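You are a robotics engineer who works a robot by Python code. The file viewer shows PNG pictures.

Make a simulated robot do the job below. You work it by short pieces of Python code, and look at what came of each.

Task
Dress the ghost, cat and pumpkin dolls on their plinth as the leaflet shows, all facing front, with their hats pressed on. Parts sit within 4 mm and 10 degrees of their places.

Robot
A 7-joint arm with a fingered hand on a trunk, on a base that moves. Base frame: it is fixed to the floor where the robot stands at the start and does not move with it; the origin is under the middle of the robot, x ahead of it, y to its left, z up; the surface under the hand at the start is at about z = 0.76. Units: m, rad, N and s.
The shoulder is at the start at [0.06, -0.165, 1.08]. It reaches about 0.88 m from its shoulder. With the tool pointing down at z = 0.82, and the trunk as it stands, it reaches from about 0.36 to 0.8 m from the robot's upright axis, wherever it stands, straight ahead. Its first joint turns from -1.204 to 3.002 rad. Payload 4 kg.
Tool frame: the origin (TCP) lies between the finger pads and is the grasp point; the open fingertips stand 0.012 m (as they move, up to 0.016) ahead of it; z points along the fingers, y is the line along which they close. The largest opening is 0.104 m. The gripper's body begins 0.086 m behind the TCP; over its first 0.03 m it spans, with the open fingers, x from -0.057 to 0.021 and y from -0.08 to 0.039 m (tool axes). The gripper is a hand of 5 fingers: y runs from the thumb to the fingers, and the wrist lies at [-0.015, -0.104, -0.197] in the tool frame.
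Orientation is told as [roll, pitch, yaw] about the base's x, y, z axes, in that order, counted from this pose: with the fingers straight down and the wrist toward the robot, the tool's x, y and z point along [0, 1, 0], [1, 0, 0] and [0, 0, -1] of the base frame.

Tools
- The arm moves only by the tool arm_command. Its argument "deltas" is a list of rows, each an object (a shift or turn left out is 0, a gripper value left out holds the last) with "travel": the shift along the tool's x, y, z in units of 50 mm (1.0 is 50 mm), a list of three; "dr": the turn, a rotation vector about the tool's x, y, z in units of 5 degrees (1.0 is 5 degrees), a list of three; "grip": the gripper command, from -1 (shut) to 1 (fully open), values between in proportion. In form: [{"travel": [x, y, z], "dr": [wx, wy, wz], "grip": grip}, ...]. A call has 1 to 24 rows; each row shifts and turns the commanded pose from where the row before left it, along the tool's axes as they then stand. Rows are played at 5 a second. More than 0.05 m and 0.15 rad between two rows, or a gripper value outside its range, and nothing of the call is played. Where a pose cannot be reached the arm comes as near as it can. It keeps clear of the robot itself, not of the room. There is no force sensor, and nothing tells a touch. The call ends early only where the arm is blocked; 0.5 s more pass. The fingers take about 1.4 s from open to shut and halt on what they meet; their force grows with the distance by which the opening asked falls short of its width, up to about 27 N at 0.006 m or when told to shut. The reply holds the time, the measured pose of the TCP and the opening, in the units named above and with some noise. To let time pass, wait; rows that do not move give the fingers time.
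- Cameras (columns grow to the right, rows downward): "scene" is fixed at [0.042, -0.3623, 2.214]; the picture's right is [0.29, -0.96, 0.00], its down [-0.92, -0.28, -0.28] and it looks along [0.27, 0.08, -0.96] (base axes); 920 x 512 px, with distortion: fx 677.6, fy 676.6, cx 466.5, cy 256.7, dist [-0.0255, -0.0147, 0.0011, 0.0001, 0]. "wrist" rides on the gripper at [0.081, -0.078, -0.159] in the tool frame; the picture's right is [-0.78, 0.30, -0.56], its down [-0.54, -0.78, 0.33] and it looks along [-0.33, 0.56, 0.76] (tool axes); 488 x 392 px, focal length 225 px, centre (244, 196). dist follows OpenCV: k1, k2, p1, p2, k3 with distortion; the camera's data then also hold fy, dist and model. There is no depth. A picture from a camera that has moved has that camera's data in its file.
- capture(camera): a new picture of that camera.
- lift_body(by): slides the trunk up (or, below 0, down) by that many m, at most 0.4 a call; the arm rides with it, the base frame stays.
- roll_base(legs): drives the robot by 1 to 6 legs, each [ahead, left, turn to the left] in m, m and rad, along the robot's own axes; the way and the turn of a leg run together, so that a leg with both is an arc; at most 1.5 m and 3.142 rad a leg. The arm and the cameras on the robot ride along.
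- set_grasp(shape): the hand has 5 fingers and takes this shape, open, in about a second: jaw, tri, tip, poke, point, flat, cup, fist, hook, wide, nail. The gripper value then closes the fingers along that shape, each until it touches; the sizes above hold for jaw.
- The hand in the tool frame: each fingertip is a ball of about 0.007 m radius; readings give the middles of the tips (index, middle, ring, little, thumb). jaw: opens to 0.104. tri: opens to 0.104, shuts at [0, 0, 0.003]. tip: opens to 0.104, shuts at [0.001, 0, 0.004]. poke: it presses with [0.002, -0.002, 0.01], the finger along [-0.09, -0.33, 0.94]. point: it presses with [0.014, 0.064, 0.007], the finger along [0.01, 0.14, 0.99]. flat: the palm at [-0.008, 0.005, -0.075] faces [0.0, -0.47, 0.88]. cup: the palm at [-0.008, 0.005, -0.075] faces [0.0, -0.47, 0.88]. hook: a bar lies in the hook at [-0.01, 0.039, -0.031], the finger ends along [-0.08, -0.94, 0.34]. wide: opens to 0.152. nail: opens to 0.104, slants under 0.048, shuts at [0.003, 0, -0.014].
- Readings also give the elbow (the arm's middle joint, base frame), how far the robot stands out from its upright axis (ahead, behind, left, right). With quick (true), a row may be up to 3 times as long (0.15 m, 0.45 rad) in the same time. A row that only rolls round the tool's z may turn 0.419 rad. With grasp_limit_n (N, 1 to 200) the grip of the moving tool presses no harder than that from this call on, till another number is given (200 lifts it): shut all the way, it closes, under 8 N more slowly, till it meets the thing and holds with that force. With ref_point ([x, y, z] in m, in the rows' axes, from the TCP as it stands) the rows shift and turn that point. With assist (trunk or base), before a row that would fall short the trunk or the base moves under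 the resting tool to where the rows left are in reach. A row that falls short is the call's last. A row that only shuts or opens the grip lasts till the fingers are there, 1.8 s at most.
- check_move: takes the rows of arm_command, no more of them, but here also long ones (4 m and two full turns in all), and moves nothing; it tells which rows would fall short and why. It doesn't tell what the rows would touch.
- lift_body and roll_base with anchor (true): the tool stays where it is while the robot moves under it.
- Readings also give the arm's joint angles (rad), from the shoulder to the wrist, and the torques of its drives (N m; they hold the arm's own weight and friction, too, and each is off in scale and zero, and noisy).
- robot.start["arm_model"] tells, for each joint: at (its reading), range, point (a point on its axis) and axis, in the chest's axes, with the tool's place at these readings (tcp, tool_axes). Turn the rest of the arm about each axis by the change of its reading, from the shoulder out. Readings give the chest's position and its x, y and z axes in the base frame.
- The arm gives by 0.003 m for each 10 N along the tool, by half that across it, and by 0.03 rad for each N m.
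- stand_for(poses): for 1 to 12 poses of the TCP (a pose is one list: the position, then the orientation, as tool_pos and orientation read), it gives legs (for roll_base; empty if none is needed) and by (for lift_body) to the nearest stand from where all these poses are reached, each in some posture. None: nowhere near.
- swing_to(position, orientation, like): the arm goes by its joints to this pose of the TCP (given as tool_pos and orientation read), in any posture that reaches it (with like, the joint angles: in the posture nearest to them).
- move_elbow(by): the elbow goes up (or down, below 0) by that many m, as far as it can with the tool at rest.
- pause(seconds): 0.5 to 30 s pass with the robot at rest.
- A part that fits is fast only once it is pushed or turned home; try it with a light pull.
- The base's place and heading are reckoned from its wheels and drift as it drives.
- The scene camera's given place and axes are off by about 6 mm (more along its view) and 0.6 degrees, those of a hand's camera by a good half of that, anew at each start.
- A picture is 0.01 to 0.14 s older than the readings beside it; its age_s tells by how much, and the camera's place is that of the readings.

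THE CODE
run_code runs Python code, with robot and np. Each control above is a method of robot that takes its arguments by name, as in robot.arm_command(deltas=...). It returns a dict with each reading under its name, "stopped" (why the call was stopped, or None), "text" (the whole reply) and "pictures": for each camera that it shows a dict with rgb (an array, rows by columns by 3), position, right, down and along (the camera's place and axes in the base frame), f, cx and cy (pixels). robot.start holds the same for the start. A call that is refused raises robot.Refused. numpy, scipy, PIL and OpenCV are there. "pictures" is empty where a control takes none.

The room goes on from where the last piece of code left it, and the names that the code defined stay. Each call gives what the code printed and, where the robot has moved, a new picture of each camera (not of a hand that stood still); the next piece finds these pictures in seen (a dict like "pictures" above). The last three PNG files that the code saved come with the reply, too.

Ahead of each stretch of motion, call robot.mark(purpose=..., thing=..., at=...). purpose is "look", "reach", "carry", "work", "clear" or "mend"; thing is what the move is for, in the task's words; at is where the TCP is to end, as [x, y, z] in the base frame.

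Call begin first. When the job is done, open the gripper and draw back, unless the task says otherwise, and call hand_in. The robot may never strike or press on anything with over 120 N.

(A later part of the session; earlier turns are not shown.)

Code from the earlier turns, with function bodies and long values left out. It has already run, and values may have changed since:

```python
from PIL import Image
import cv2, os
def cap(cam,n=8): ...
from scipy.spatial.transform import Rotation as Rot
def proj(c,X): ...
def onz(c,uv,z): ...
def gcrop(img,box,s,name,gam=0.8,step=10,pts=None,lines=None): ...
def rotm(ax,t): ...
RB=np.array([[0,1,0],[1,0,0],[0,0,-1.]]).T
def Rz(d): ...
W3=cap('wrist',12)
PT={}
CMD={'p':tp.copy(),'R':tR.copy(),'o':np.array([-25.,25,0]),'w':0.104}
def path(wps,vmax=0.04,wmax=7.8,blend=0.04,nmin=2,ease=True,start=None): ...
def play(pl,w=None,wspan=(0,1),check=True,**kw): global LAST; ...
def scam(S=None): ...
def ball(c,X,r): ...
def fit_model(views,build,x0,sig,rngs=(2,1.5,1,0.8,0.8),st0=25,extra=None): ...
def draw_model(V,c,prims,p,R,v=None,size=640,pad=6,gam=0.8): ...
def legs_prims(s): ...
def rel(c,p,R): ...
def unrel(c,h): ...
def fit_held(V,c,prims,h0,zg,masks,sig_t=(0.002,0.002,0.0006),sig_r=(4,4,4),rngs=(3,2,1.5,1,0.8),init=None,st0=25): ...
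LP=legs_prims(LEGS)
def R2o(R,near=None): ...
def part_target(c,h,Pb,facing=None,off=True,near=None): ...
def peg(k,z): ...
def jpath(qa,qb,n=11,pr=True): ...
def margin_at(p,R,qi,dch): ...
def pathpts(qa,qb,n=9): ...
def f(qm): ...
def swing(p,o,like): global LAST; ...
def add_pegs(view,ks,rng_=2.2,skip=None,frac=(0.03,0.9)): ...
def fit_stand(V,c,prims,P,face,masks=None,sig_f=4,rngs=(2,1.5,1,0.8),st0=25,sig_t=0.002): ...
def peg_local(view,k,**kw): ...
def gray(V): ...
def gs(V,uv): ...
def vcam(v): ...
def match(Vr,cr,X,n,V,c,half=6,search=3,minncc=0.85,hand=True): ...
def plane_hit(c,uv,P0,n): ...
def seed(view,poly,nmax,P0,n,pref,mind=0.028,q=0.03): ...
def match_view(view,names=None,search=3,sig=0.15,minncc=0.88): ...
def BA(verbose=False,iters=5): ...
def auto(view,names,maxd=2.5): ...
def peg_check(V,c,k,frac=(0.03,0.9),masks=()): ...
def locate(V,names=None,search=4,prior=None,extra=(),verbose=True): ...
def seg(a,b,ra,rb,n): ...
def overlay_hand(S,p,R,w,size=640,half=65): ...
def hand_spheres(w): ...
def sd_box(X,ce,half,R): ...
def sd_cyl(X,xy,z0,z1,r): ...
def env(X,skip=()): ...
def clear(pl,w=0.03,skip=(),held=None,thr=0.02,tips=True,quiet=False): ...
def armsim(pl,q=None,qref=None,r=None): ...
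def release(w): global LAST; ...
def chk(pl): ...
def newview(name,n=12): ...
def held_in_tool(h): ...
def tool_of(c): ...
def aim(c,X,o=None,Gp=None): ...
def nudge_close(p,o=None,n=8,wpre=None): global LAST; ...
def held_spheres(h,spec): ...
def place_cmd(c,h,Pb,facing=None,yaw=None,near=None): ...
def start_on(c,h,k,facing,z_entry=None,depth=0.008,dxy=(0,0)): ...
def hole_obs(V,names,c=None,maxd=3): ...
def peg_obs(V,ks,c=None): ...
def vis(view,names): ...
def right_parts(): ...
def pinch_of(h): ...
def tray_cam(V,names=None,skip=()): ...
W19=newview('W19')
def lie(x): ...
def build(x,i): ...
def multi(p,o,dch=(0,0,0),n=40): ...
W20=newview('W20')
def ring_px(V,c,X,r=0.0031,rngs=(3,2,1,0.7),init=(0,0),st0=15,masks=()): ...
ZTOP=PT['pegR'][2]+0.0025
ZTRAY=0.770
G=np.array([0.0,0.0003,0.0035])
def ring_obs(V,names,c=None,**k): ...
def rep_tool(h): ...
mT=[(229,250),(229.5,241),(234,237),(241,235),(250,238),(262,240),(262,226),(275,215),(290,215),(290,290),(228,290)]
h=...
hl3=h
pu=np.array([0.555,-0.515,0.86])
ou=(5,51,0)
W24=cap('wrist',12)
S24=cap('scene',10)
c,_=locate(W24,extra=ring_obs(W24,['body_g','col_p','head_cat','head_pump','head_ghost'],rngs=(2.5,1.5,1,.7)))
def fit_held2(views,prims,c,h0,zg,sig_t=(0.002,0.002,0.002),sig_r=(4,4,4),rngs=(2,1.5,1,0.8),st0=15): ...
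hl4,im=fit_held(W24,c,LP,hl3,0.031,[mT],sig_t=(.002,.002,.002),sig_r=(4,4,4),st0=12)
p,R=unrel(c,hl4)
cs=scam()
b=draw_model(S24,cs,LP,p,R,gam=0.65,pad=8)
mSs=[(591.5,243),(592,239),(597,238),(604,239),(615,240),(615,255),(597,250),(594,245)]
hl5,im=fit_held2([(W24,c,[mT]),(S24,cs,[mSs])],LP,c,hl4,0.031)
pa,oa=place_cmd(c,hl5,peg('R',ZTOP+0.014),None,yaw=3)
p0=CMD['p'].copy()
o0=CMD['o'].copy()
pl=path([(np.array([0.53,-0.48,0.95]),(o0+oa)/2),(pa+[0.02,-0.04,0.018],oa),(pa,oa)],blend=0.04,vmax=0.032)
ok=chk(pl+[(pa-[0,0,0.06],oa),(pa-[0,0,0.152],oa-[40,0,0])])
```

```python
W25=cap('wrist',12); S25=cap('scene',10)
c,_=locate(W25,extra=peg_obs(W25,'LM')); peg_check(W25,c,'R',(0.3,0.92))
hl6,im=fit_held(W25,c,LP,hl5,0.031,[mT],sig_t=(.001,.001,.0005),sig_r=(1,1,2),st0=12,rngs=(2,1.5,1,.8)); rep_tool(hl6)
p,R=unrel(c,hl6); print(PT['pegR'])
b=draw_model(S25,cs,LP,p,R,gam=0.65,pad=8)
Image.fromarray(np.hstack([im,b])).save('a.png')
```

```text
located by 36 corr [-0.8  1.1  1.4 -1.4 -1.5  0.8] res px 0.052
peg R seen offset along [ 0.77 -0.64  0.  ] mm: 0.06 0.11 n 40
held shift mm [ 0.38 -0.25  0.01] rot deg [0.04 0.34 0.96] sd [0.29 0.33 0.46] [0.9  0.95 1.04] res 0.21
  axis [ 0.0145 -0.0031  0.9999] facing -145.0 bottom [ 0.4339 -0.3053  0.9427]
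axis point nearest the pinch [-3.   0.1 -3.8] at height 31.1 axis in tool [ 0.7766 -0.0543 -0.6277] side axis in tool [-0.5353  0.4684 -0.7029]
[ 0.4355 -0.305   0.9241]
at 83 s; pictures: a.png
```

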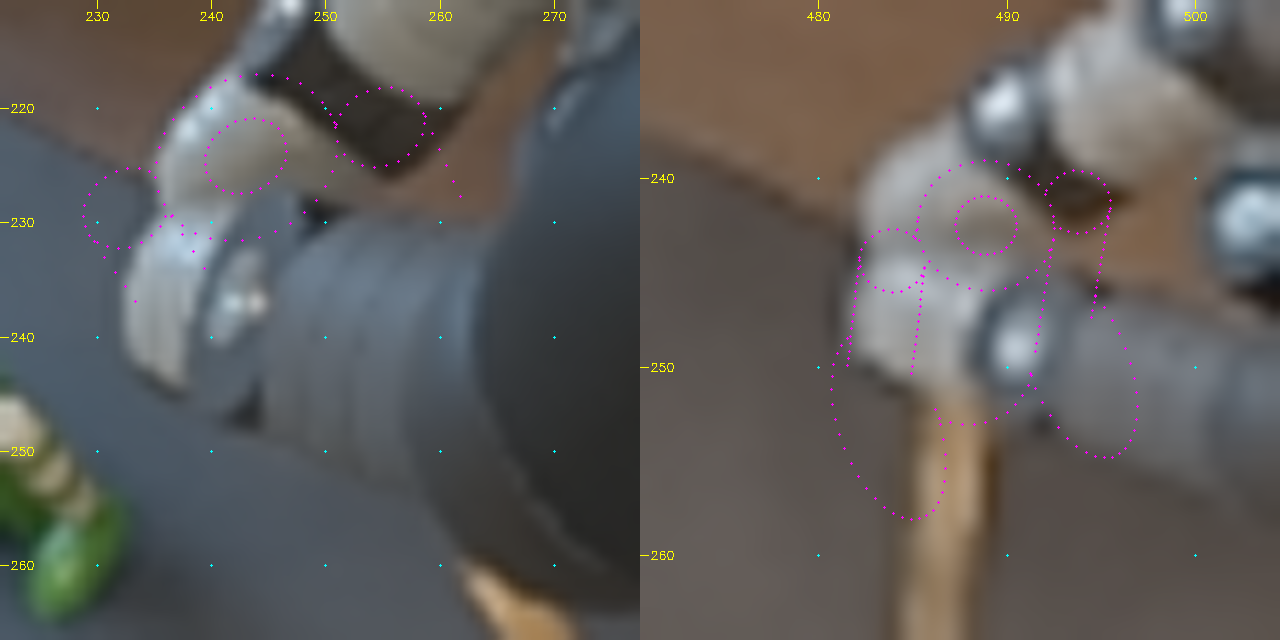

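```python
gcrop(S25['rgbf'],(470,135,720,400),4.5,'a.png',step=20,gam=0.7)
d=np.abs(S25['rgbf']-S24['rgbf']).max(2)
Image.fromarray(np.clip(d*3,0,255).astype(np.uint8)).resize((1380,768)).save('b.png')
gcrop(W25['rgbf'],(0,0,488,392),2.6,'c.png',step=0,gam=0.65)
```

```text
at 83 s; pictures: a.png, b.png, c.png
```

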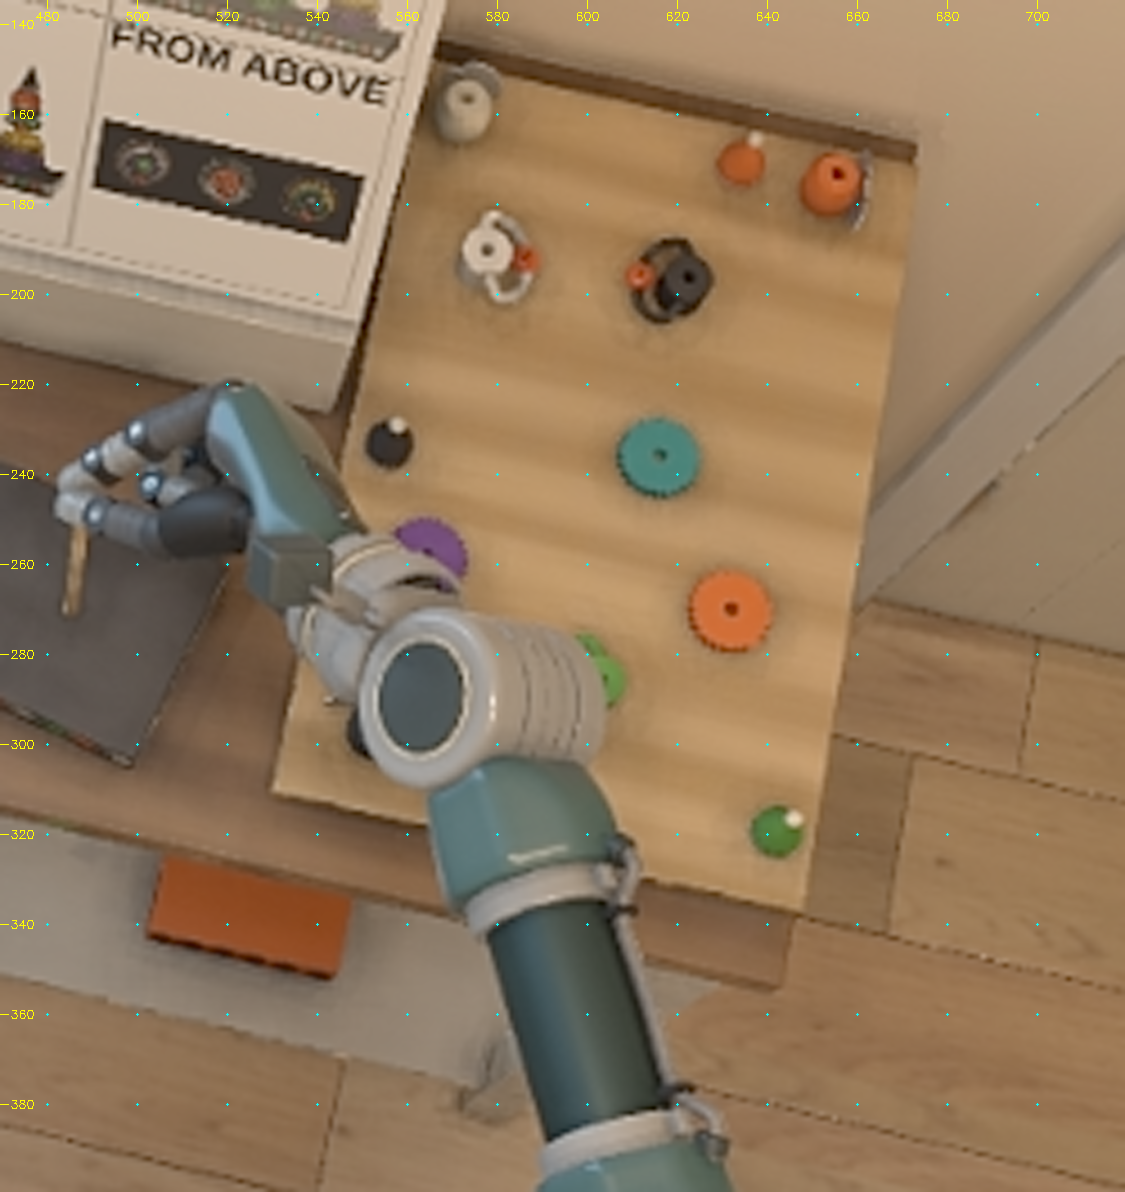

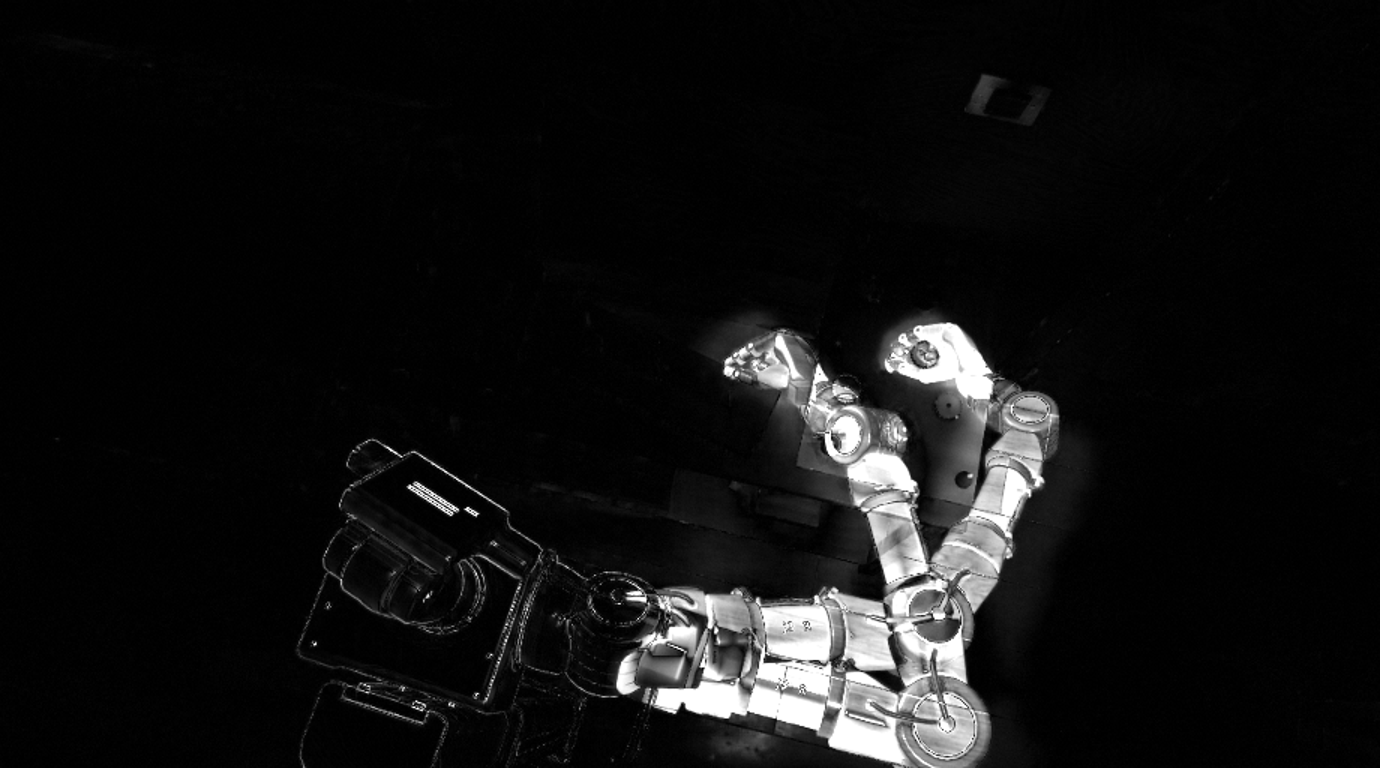

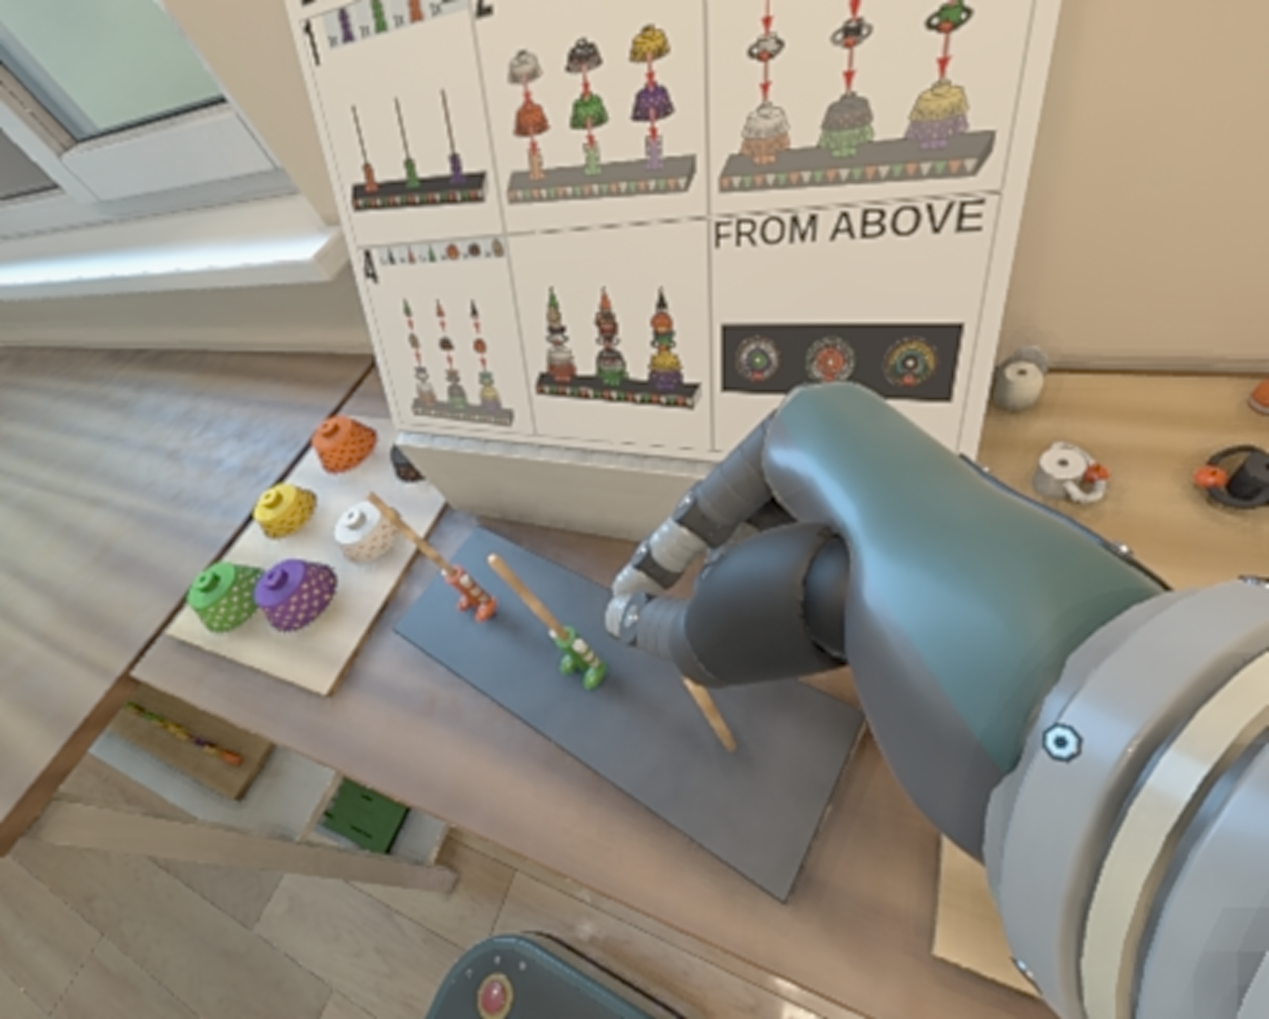

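```python
pt_=np.array([0.53,-0.585,0.93]); ot=(-25,25,0)
pl=path([(np.array([0.48,-0.42,0.975]),(-8,40,2)),(pt_,ot)],vmax=0.04); ok=chk(pl); clear(pl,0.05)
robot.mark(purpose='mend',thing='purple legs',at=pt_.tolist())
if ok: play(pl,w=0.05,wspan=(0.1,0.8))
```

```text
9 rows: every row is in reach
clearance mm: []
t 85.2 stopped None pos [ 0.5306 -0.5861  0.9302] err mm [ 0.6 -1.1  0.2] rot err mrad [-2.  3. -1.] w 0.0479 
  q [0.892, 1.618, -0.99, 1.618, 1.66, -0.716, 0.559] elbow [0.0751, -0.6091, 1.1346] tq [8.88, 6.9, 8.27, -0.58, 0.03, 1.39, 0.05] tips [0.0003, 0.0319, 0.0043] [-0.0004, -0.0317, 0.0025] trunk [-0.625, 0.285]
at 85 s; pictures: scene, wrist
```

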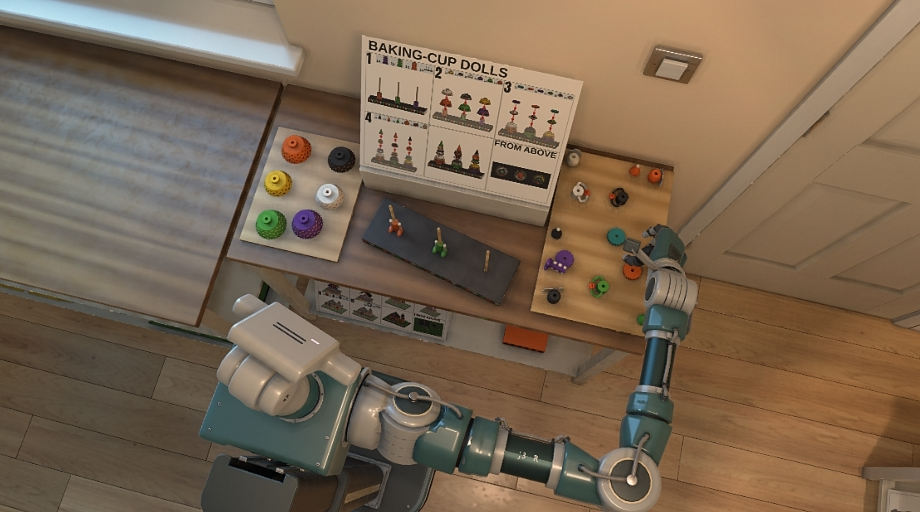

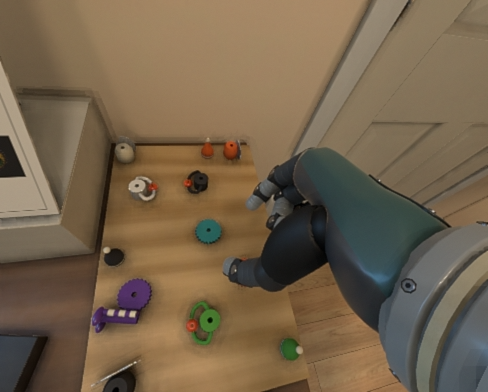

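```python
W26=cap('wrist',12); S26=cap('scene',10)
c26,_=locate(W26,extra=ring_obs(W26,['body_g','col_t','body_w','body_k','head_pump','head_ghost'],rngs=(2.5,1.5,1,.7)))
for n in right_parts():
    uv=proj(c26,PT[n])
    if n[:3]!='hat' and 5<uv[1]<386 and n!='col_o': print(n,(onz(c26,ring_px(W26,c26,PT[n]),PT[n][2])-PT[n]).round(4)*1e3)
a=gcrop(W26['rgbf'],(85,270,160,345),9,None,step=10,gam=0.65); b=gcrop(S26['rgbf'],(538,243,583,288),15,None,step=5,gam=0.65)
Image.fromarray(np.hstack([a,b])).save('a.png')
```

```text
located by 7 corr [-0.6  0.8  0.5  0.5  0.6  0.5] res px 0.062
body_g [-0.2 -0.   0. ]
body_k [0.  0.1 0. ]
body_w [0.2 0.2 0. ]
col_p [0.3 0.1 0. ]
col_t [0.1 0.1 0. ]
head_ghost [0.  0.1 0. ]
head_pump [0.3 0.2 0. ]
at 85 s; pictures: a.png
```

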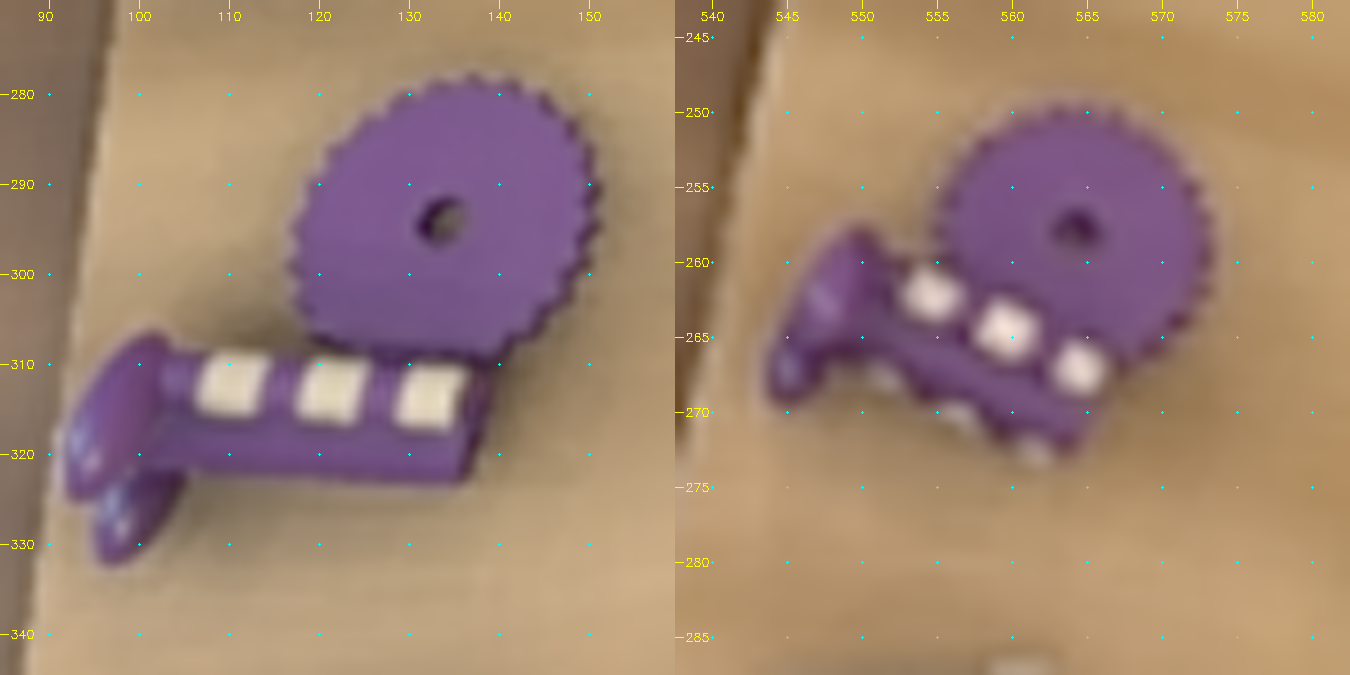

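```python
B0=onz(cs,(549,263.2),ZTRAY+0.013); T0=onz(cs,(565,270.3),ZTRAY+0.013); d=T0-B0; ang=np.degrees(np.arctan2(d[1],d[0])); print(B0,T0,ang,np.linalg.norm(d))
def lie2(x):
    R=Rz(x[3])@rotm([0,1,0],np.radians(-x[5]))@np.array([[0,0,1.],[0,-1,0],[1,0,0]]).T@Rz(x[4]); return np.array(x[:3]),R
views=[(W26,c26,[]),(S26,cs,[])]
def build(x,i): return (LP,*lie2(x))
res=[]
for r0 in (55,65,75):
    x0=[B0[0],B0[1],ZTRAY+0.013,ang,r0,0]
    if lie2(x0)[1][0,0]>0: x0[4]=-r0
    x,sd,D,rm=fit_model(views,build,x0,[.003,.003,.002,6,8,4],rngs=(3,2,2,1.5,1,0.8),st0=15); print(x,sd,rm); res.append((rm,x,D))
rm,xlie,D=min(res,key=lambda a:a[0])
print(lie2(xlie))
Image.fromarray(np.hstack([draw_model(v[0],v[1],*build(xlie,0),v=d_[3],gam=0.65) for v,d_ in zip(views,D)])).save('a.png')
```

```text
[ 0.4909 -0.4348  0.783 ] [ 0.4851 -0.4725  0.783 ] -98.70088784403016 0.038130161837540484
[  0.4912  -0.434    0.7869 -97.7907  77.3846  -1.4304] [0.0002 0.0001 0.0005 0.3318 0.7061 0.5415] 0.24151993852248177
[  0.4916  -0.4341   0.7866 -98.7457  75.0862  -1.6183] [0.0002 0.0001 0.0005 0.3557 0.7713 0.5715] 0.25542918082523924
[  0.4922  -0.4313   0.7847 -93.5176  84.3365 -21.1925] [0.0002 0.0001 0.0005 0.3573 0.792  0.56  ] 0.25883812161400127
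(array([ 0.4912, -0.434 ,  0.7869]), array([[-0.9676, -0.2131, -0.1355],
       [ 0.1269,  0.0537, -0.9905],
       [ 0.2183, -0.9756, -0.025 ]]))
at 85 s; pictures: a.png
```

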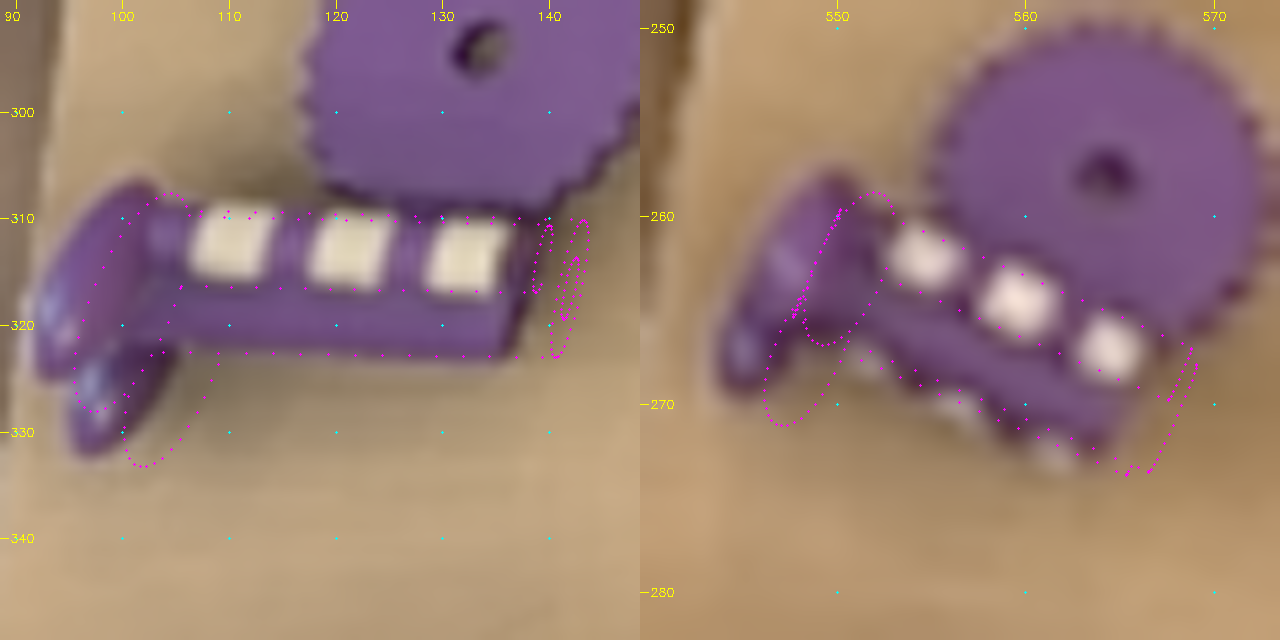

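```python
res=[]
for r0 in (58,66,74):
  for z0 in (0.012,0.015):
    x0=[0.4925,-0.4298,ZTRAY+z0,-99,r0,-2]
    x,sd,D,rm=fit_model(views,build,x0,[.003,.003,.002,6,8,4],rngs=(2,2,1.5,1,0.8),st0=15); print(x,rm); res.append((rm,x,D))
rm,xlie,D=min(res,key=lambda a:a[0])
print(lie2(xlie))
Image.fromarray(np.hstack([draw_model(v[0],v[1],*build(xlie,0),v=d_[3],gam=0.65) for v,d_ in zip(views,D)])).save('a.png')
```

```text
[   0.4932   -0.4285    0.7829 -100.2888   71.4288   -1.5081] 0.2635882086279769
[   0.4933   -0.4285    0.7831 -100.2729   72.1235   -1.673 ] 0.22118323358059366
[   0.4933   -0.4285    0.7829 -100.3028   72.1713   -1.4868] 0.2706615258914181
[   0.4933   -0.4285    0.7829 -100.3108   72.1858   -1.5476] 0.21931974193215265
[   0.4933   -0.4285    0.7828 -100.3028   72.1609   -1.4625] 0.24010883900990032
[   0.4933   -0.4285    0.783  -100.3401   72.1293   -1.4786] 0.22426834633943704
(array([ 0.4933, -0.4285,  0.7829]), array([[-0.9382, -0.2964, -0.1789],
       [ 0.1623,  0.0801, -0.9835],
       [ 0.3058, -0.9517, -0.027 ]]))
at 85 s; pictures: a.png
```

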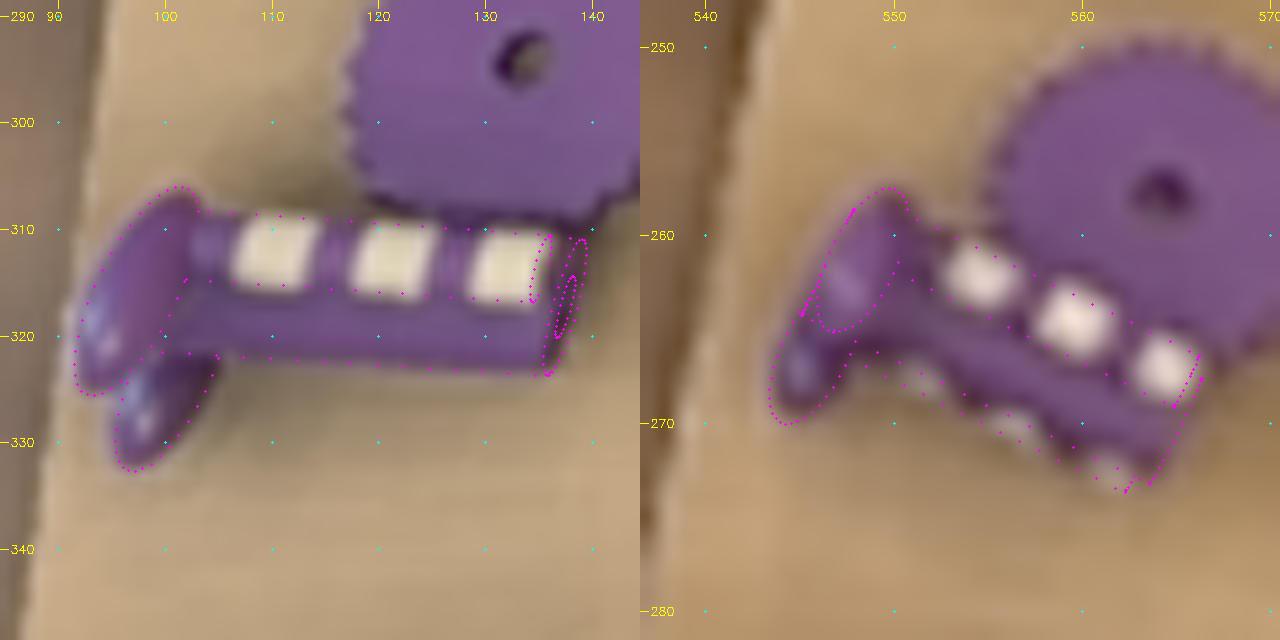

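```python
PL,RL=lie2(xlie); Xg=PL+RL@[0,0,0.028]; yawL=xlie[3]+90
def pick_R(t0,sl=15): return Rz(yawL)@rotm([1,0,0],np.radians(xlie[5]*-1*-1))@rotm([0,1,0],np.radians(-sl))@rotm([1,0,0],np.radians(t0))@RB
for t0 in (25,32,38,45):
    Rp=pick_R(t0); o=R2o(Rp,0); print(t0,o.round(1),'axis in tool',Rp.T@RL[:,2],end=' '); clear([(Xg-Rp@G,o)],0.027,thr=0.02)
Rp=pick_R(38); hpl=(Rp.T@(PL-(Xg-Rp@G)),Rp.T@RL)
def setdown(xy,face,hp_=None):
    p,R=hp_ or hpl; Rt=Rz(face)@R.T; return np.r_[xy,ZTRAY]-Rt@p,R2o(Rt,0)
for xy in [(0.56,-0.52),(0.55,-0.56),(0.575,-0.62),(0.49,-0.62),(0.64,-0.52),(0.43,-0.56)]:
  for face in (140,170,200,230):
    p,o=setdown(xy,face); print(xy,face,o.round(0),end=' '); clear([(p,o)],0.03,thr=0.02)
```

```text
25 [ -3.5  22.6 -16.3] axis in tool [-0.927  -0.014  -0.3747] clearance mm: [(-3, 'head_cat', 'thumb', 0), (-2, 'table', 'ttip', 0), (2, 'col_p', 'itip', 0), (16, 'body_g', 'curl', 0)]
32 [ -1.3  29.3 -17.3] axis in tool [-0.8744 -0.014  -0.4849] clearance mm: [(-4, 'head_cat', 'thumb', 0), (-2, 'table', 'ttip', 0), (2, 'col_p', 'itip', 0), (11, 'body_g', 'curl', 0)]
38 [  0.9  35.  -18.4] axis in tool [-0.819  -0.014  -0.5737] clearance mm: [(-4, 'head_cat', 'thumb', 0), (-2, 'table', 'ttip', 0), (2, 'col_p', 'itip', 0), (7, 'body_g', 'curl', 0)]
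45 [  3.9  41.6 -20.2] axis in tool [-0.743  -0.014  -0.6692] clearance mm: [(-3, 'head_cat', 'thumb', 0), (-2, 'table', 'ttip', 0), (-1, 'body_g', 'curl', 0), (2, 'col_p', 'itip', 0)]
(0.56, -0.52) 140 [ -6. -55.   1.] clearance mm: [(9, 'box', 'palm', 0), (11, 'pegR', 'wrist', 0), (15, 'leaflet', 'palm', 0), (19, 'table', 'itip', 0)]
(0.56, -0.52) 170 [ 24. -55.   1.] clearance mm: [(13, 'hat_k', 'index', 0), (19, 'table', 'itip', 0)]
(0.56, -0.52) 200 [ 54. -55.   1.] clearance mm: [(19, 'table', 'itip', 0)]
(0.56, -0.52) 230 [ 84. -55.   1.] clearance mm: [(19, 'table', 'itip', 0)]
(0.55, -0.56) 140 [ -6. -55.   1.] clearance mm: [(12, 'col_t', 'itip', 0), (19, 'plinth', 'cam', 0), (19, 'table', 'itip', 0)]
(0.55, -0.56) 170 [ 24. -55.   1.] clearance mm: [(12, 'head_cat', 'cam', 0), (13, 'col_t', 'itip', 0), (17, 'body_g', 'ttip', 0), (19, 'table', 'itip', 0)]
(0.55, -0.56) 200 [ 54. -55.   1.] clearance mm: [(16, 'body_g', 'thumb', 0), (18, 'col_o', 'ttip', 0), (19, 'table', 'itip', 0), (20, 'col_t', 'itip', 0)]
(0.55, -0.56) 230 [ 84. -55.   1.] clearance mm: [(17, 'col_o', 'ttip', 0), (19, 'table', 'itip', 0)]
(0.575, -0.62) 140 [ -6. -55.   1.] clearance mm: [(12, 'col_o', 'ttip', 0), (19, 'table', 'itip', 0)]
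(0.575, -0.62) 170 [ 24. -55.   1.] clearance mm: [(3, 'head_cat', 'cam', 0), (13, 'col_o', 'ttip', 0), (19, 'table', 'itip', 0)]
(0.575, -0.62) 200 [ 54. -55.   1.] clearance mm: [(18, 'col_t', 'itip', 0), (19, 'col_o', 'ttip', 0), (19, 'table', 'itip', 0)]
(0.575, -0.62) 230 [ 84. -55.   1.] clearance mm: [(19, 'col_t', 'itip', 0), (19, 'table', 'itip', 0)]
(0.49, -0.62) 140 [ -6. -55.   1.] clearance mm: [(7, 'head_cat', 'cam', 0), (11, 'body_g', 'ttip', 0), (11, 'col_o', 'itip', 0), (19, 'table', 'itip', 0)]
(0.49, -0.62) 170 [ 24. -55.   1.] clearance mm: [(11, 'col_o', 'itip', 0), (17, 'body_g', 'index', 0), (19, 'table', 'itip', 0)]
(0.49, -0.62) 200 [ 54. -55.   1.] clearance mm: [(7, 'body_g', 'itip', 0), (13, 'col_o', 'itip', 0), (19, 'table', 'itip', 0)]
(0.49, -0.62) 230 [ 84. -55.   1.] clearance mm: [(5, 'body_g', 'itip', 0), (6, 'hat_g', 'thumb', 0), (19, 'table', 'itip', 0), (20, 'col_o', 'itip', 0)]
(0.64, -0.52) 140 [ -6. -55.   1.] clearance mm: [(-27, 'box', 'cam', 0), (-22, 'leaflet', 'palm', 0), (8, 'body_k', 'itip', 0), (15, 'body_w', 'index', 0), (19, 'table', 'itip', 0)]
(0.64, -0.52) 170 [ 24. -55.   1.] clearance mm: [(9, 'body_w', 'itip', 0), (12, 'leaflet', 'palm', 0), (13, 'box', 'palm', 0), (18, 'body_k', 'itip', 0), (19, 'table', 'itip', 0)]
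(0.64, -0.52) 200 [ 54. -55.   1.] clearance mm: [(3, 'head_cat', 'cam', 0), (11, 'body_w', 'itip', 0), (19, 'col_t', 'ttip', 0), (19, 'table', 'itip', 0)]
(0.64, -0.52) 230 [ 84. -55.   1.] clearance mm: [(14, 'body_g', 'cam', 0), (18, 'body_k', 'ttip', 0), (19, 'table', 'itip', 0), (20, 'body_w', 'itip', 0)]
(0.43, -0.56) 140 [ -6. -55.   1.] clearance mm: [(-4, 'body_g', 'itip', 0), (19, 'head_cat', 'thumb', 0), (19, 'plinth', 'cam', 0), (19, 'table', 'itip', 0)]
(0.43, -0.56) 170 [ 24. -55.   1.] clearance mm: [(-4, 'body_g', 'itip', 0), (18, 'head_cat', 'index', 0), (19, 'table', 'itip', 0)]
(0.43, -0.56) 200 [ 54. -55.   1.] clearance mm: [(0, 'body_g', 'itip', 0), (15, 'head_cat', 'index', 0), (19, 'table', 'itip', 0)]
(0.43, -0.56) 230 [ 84. -55.   1.] clearance mm: [(11, 'body_g', 'itip', 0), (19, 'table', 'itip', 0)]
at 85 s; pictures: none, as the robot has not moved
```

```python
HFACE={'head_cat':23.,'head_ghost':-40.,'head_pump':-80.}
_env=env
def env(X,skip=()):
    D=_env(X,skip)
    for n,f in HFACE.items():
        if n in D: D[n]=np.minimum(sd_cyl(X,PT[n],0.76,PT[n][2],0.0148),sd_box(X,np.r_[PT[n][:2],0.79]+Rz(f)[:,0]*0.016,[0.0012,0.022 if n=='head_cat' else 0.018,0.018],Rz(f)))
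    return D
Xg=PL+RL@[0,0,0.0355]+[0,0,0.0008]
def pick_R(t0,sl): return Rz(yawL)@rotm([0,1,0],np.radians(-sl))@rotm([1,0,0],np.radians(t0))@RB
Rp=pick_R(34,12); oP=R2o(Rp,0); print(oP); pP=Xg-Rp@G
clear([(pP,oP),(pP+[0,0,.01],oP)],0.026)
pl=path([(pP+[0.005,-0.015,0.075],oP),(pP+[0,0,0.032],oP)],vmax=0.035); ok=chk(pl+[(pP,oP)]); clear(pl,0.03)
if ok: play(pl,w=0.030)
```

```text
[ -2.3278  33.1596 -14.3803]
clearance mm: [(-5, 'head_cat', 'thumb', 0), (0, 'table', 'ttip', 0), (2, 'col_p', 'itip', 0), (3, 'body_g', 'curl', 0)]
8 rows: would fall short: row 8 (row 8: joint 3, 5 at its end (1 is at the shoulder); short by 0.021 m and 0.0 rad; another posture of the arm reaches the last pose; with assist the robot looks for a place from which the rows are in reach)
clearance mm: [(13, 'head_cat', 'ttip', 6)]
at 85 s; pictures: scene, wrist
```

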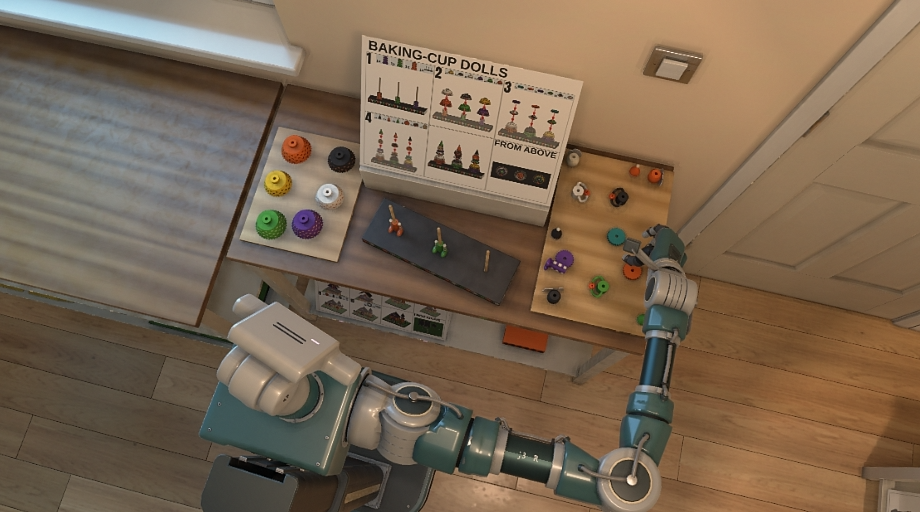

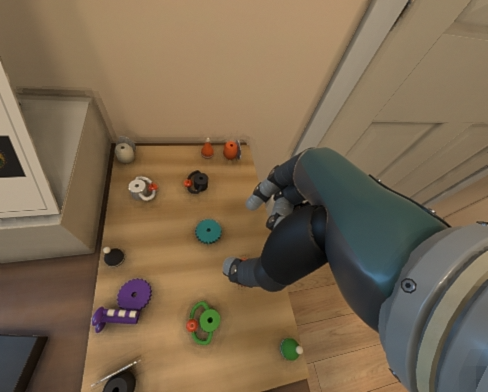

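```python
W27=cap('wrist',12)
c,_=locate(W27,extra=ring_obs(W27,['body_w','head_ghost','head_cat'],rngs=(2.5,1.5,1,.7))+peg_obs(W27,'MR'))
mT=[(224,260),(225,251),(230,245.5),(239,244.5),(245,248),(262,247),(262,200),(290,200),(290,290),(226,290),(225,270)]; mI=[(240,214),(244,200),(262,195),(262,215),(250,222),(244,220)]
views=[(W26,c26,[]),(S26,cs,[]),(W27,c,[mT,mI])]
x,sd,D,rm=fit_model(views,build,xlie,[.002,.002,.002,3,4,3],rngs=(2,1.5,1,0.8),st0=15); print(x,sd,rm); xlie=x
Image.fromarray(np.hstack([draw_model(W27,c,*build(x,0),v=D[2][3],gam=0.65),gcrop(W27['rgbf'],(170,180,330,340),4,None,step=20,gam=.65)])).save('a.png')
```

```text
located by 3 corr [-0.7  0.7  0.6  0.8  0.7  0.5] res px 0.045
[   0.4932   -0.4286    0.783  -100.2664   72.0372   -1.5488] [0.0001 0.0001 0.0003 0.1663 0.3837 0.3345] 0.21262705310809993
at 85 s; pictures: a.png
```

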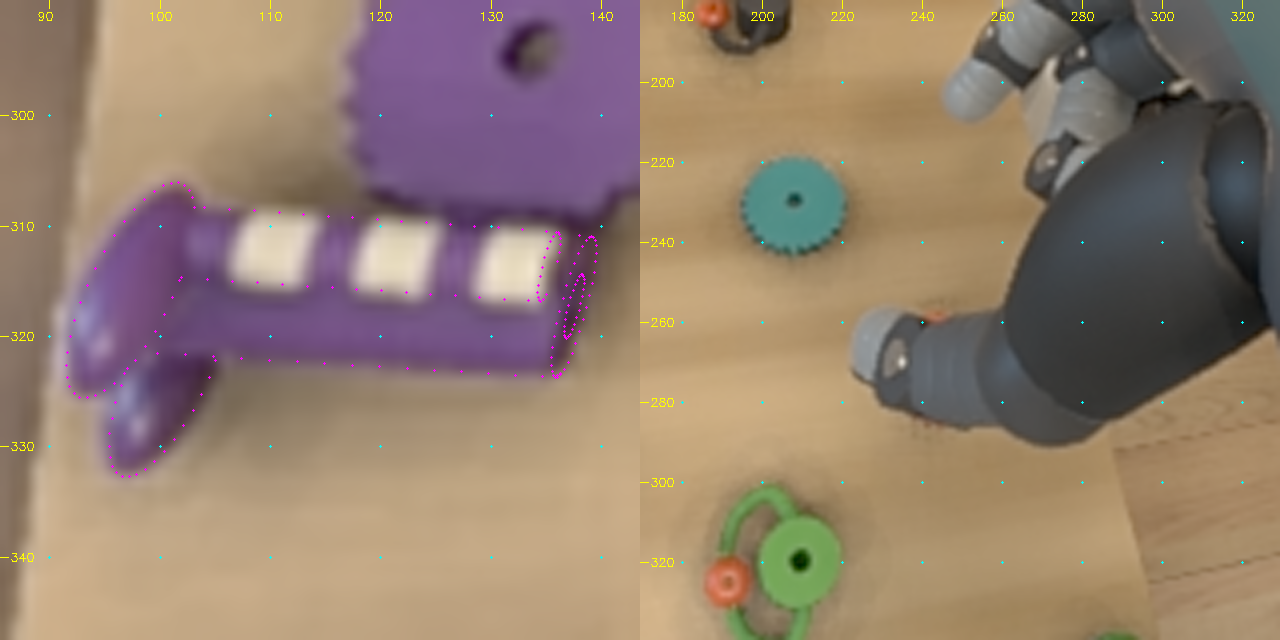

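```python
c25,_=locate(W25,extra=peg_obs(W25,'LM'),verbose=False); c24,_=locate(W24,verbose=False)
def show_thumb(W,c,S,w,box):
    p,R=tool_of(c); P,r,l=hand_spheres(w); k=[i for i,a in enumerate(l) if a in('ttip','thumb','itip','index')]; X=P[k]@R.T+p
    a=gcrop(S['rgbf'],box,640/(box[2]-box[0]),None,step=0,gam=.65,lines=[ball(cs,x,q) for x,q in zip(X,r[k])])
    b=gcrop(W['rgbf'],(210,150,350,290),640/140,None,step=0,gam=.65,lines=[ball(c,x,q) for x,q in zip(X,r[k])])
    return np.hstack([cv2.resize(a,(640,640)),cv2.resize(b,(640,640))])
Image.fromarray(np.vstack([show_thumb(W24,c24,S24,0.012,(585,205,650,270)),show_thumb(W26,c26,S26,0.049,(615,210,690,285))])).save('a.png')
f_=HFACE['head_cat']; ce=PT['head_cat'][:2]+Rz(f_)[:2,0]*0.016; sd_=Rz(f_)[:2,1]
rect=[np.r_[ce+sd_*a,z] for a,z in((-.022,.772),(.022,.772),(.022,.808),(-.022,.808),(-.022,.772))]
ims=[]
for V,cc in ((W3,vcam('W3')),(W20,vcam('W20')),(W19,vcam('W19')),(S26,cs)):
    u=proj(cc,PT['head_cat']-[0,0,.01]).astype(int); h=40 if V is not S26 else 18
    x0=max(0,u[0]-h); y0=int(np.clip(u[1]-h,0,V['rgbf'].shape[0]-2*h))
    ims.append(cv2.resize(gcrop(V['rgbf'],(x0,y0,x0+2*h,y0+2*h),320/h,None,step=0,gam=.65,lines=[proj(cc,rect)]),(640,640)))
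Image.fromarray(np.vstack([np.hstack(ims[:2]),np.hstack(ims[2:])])).save('b.png')
```

```text
at 85 s; pictures: a.png, b.png
```

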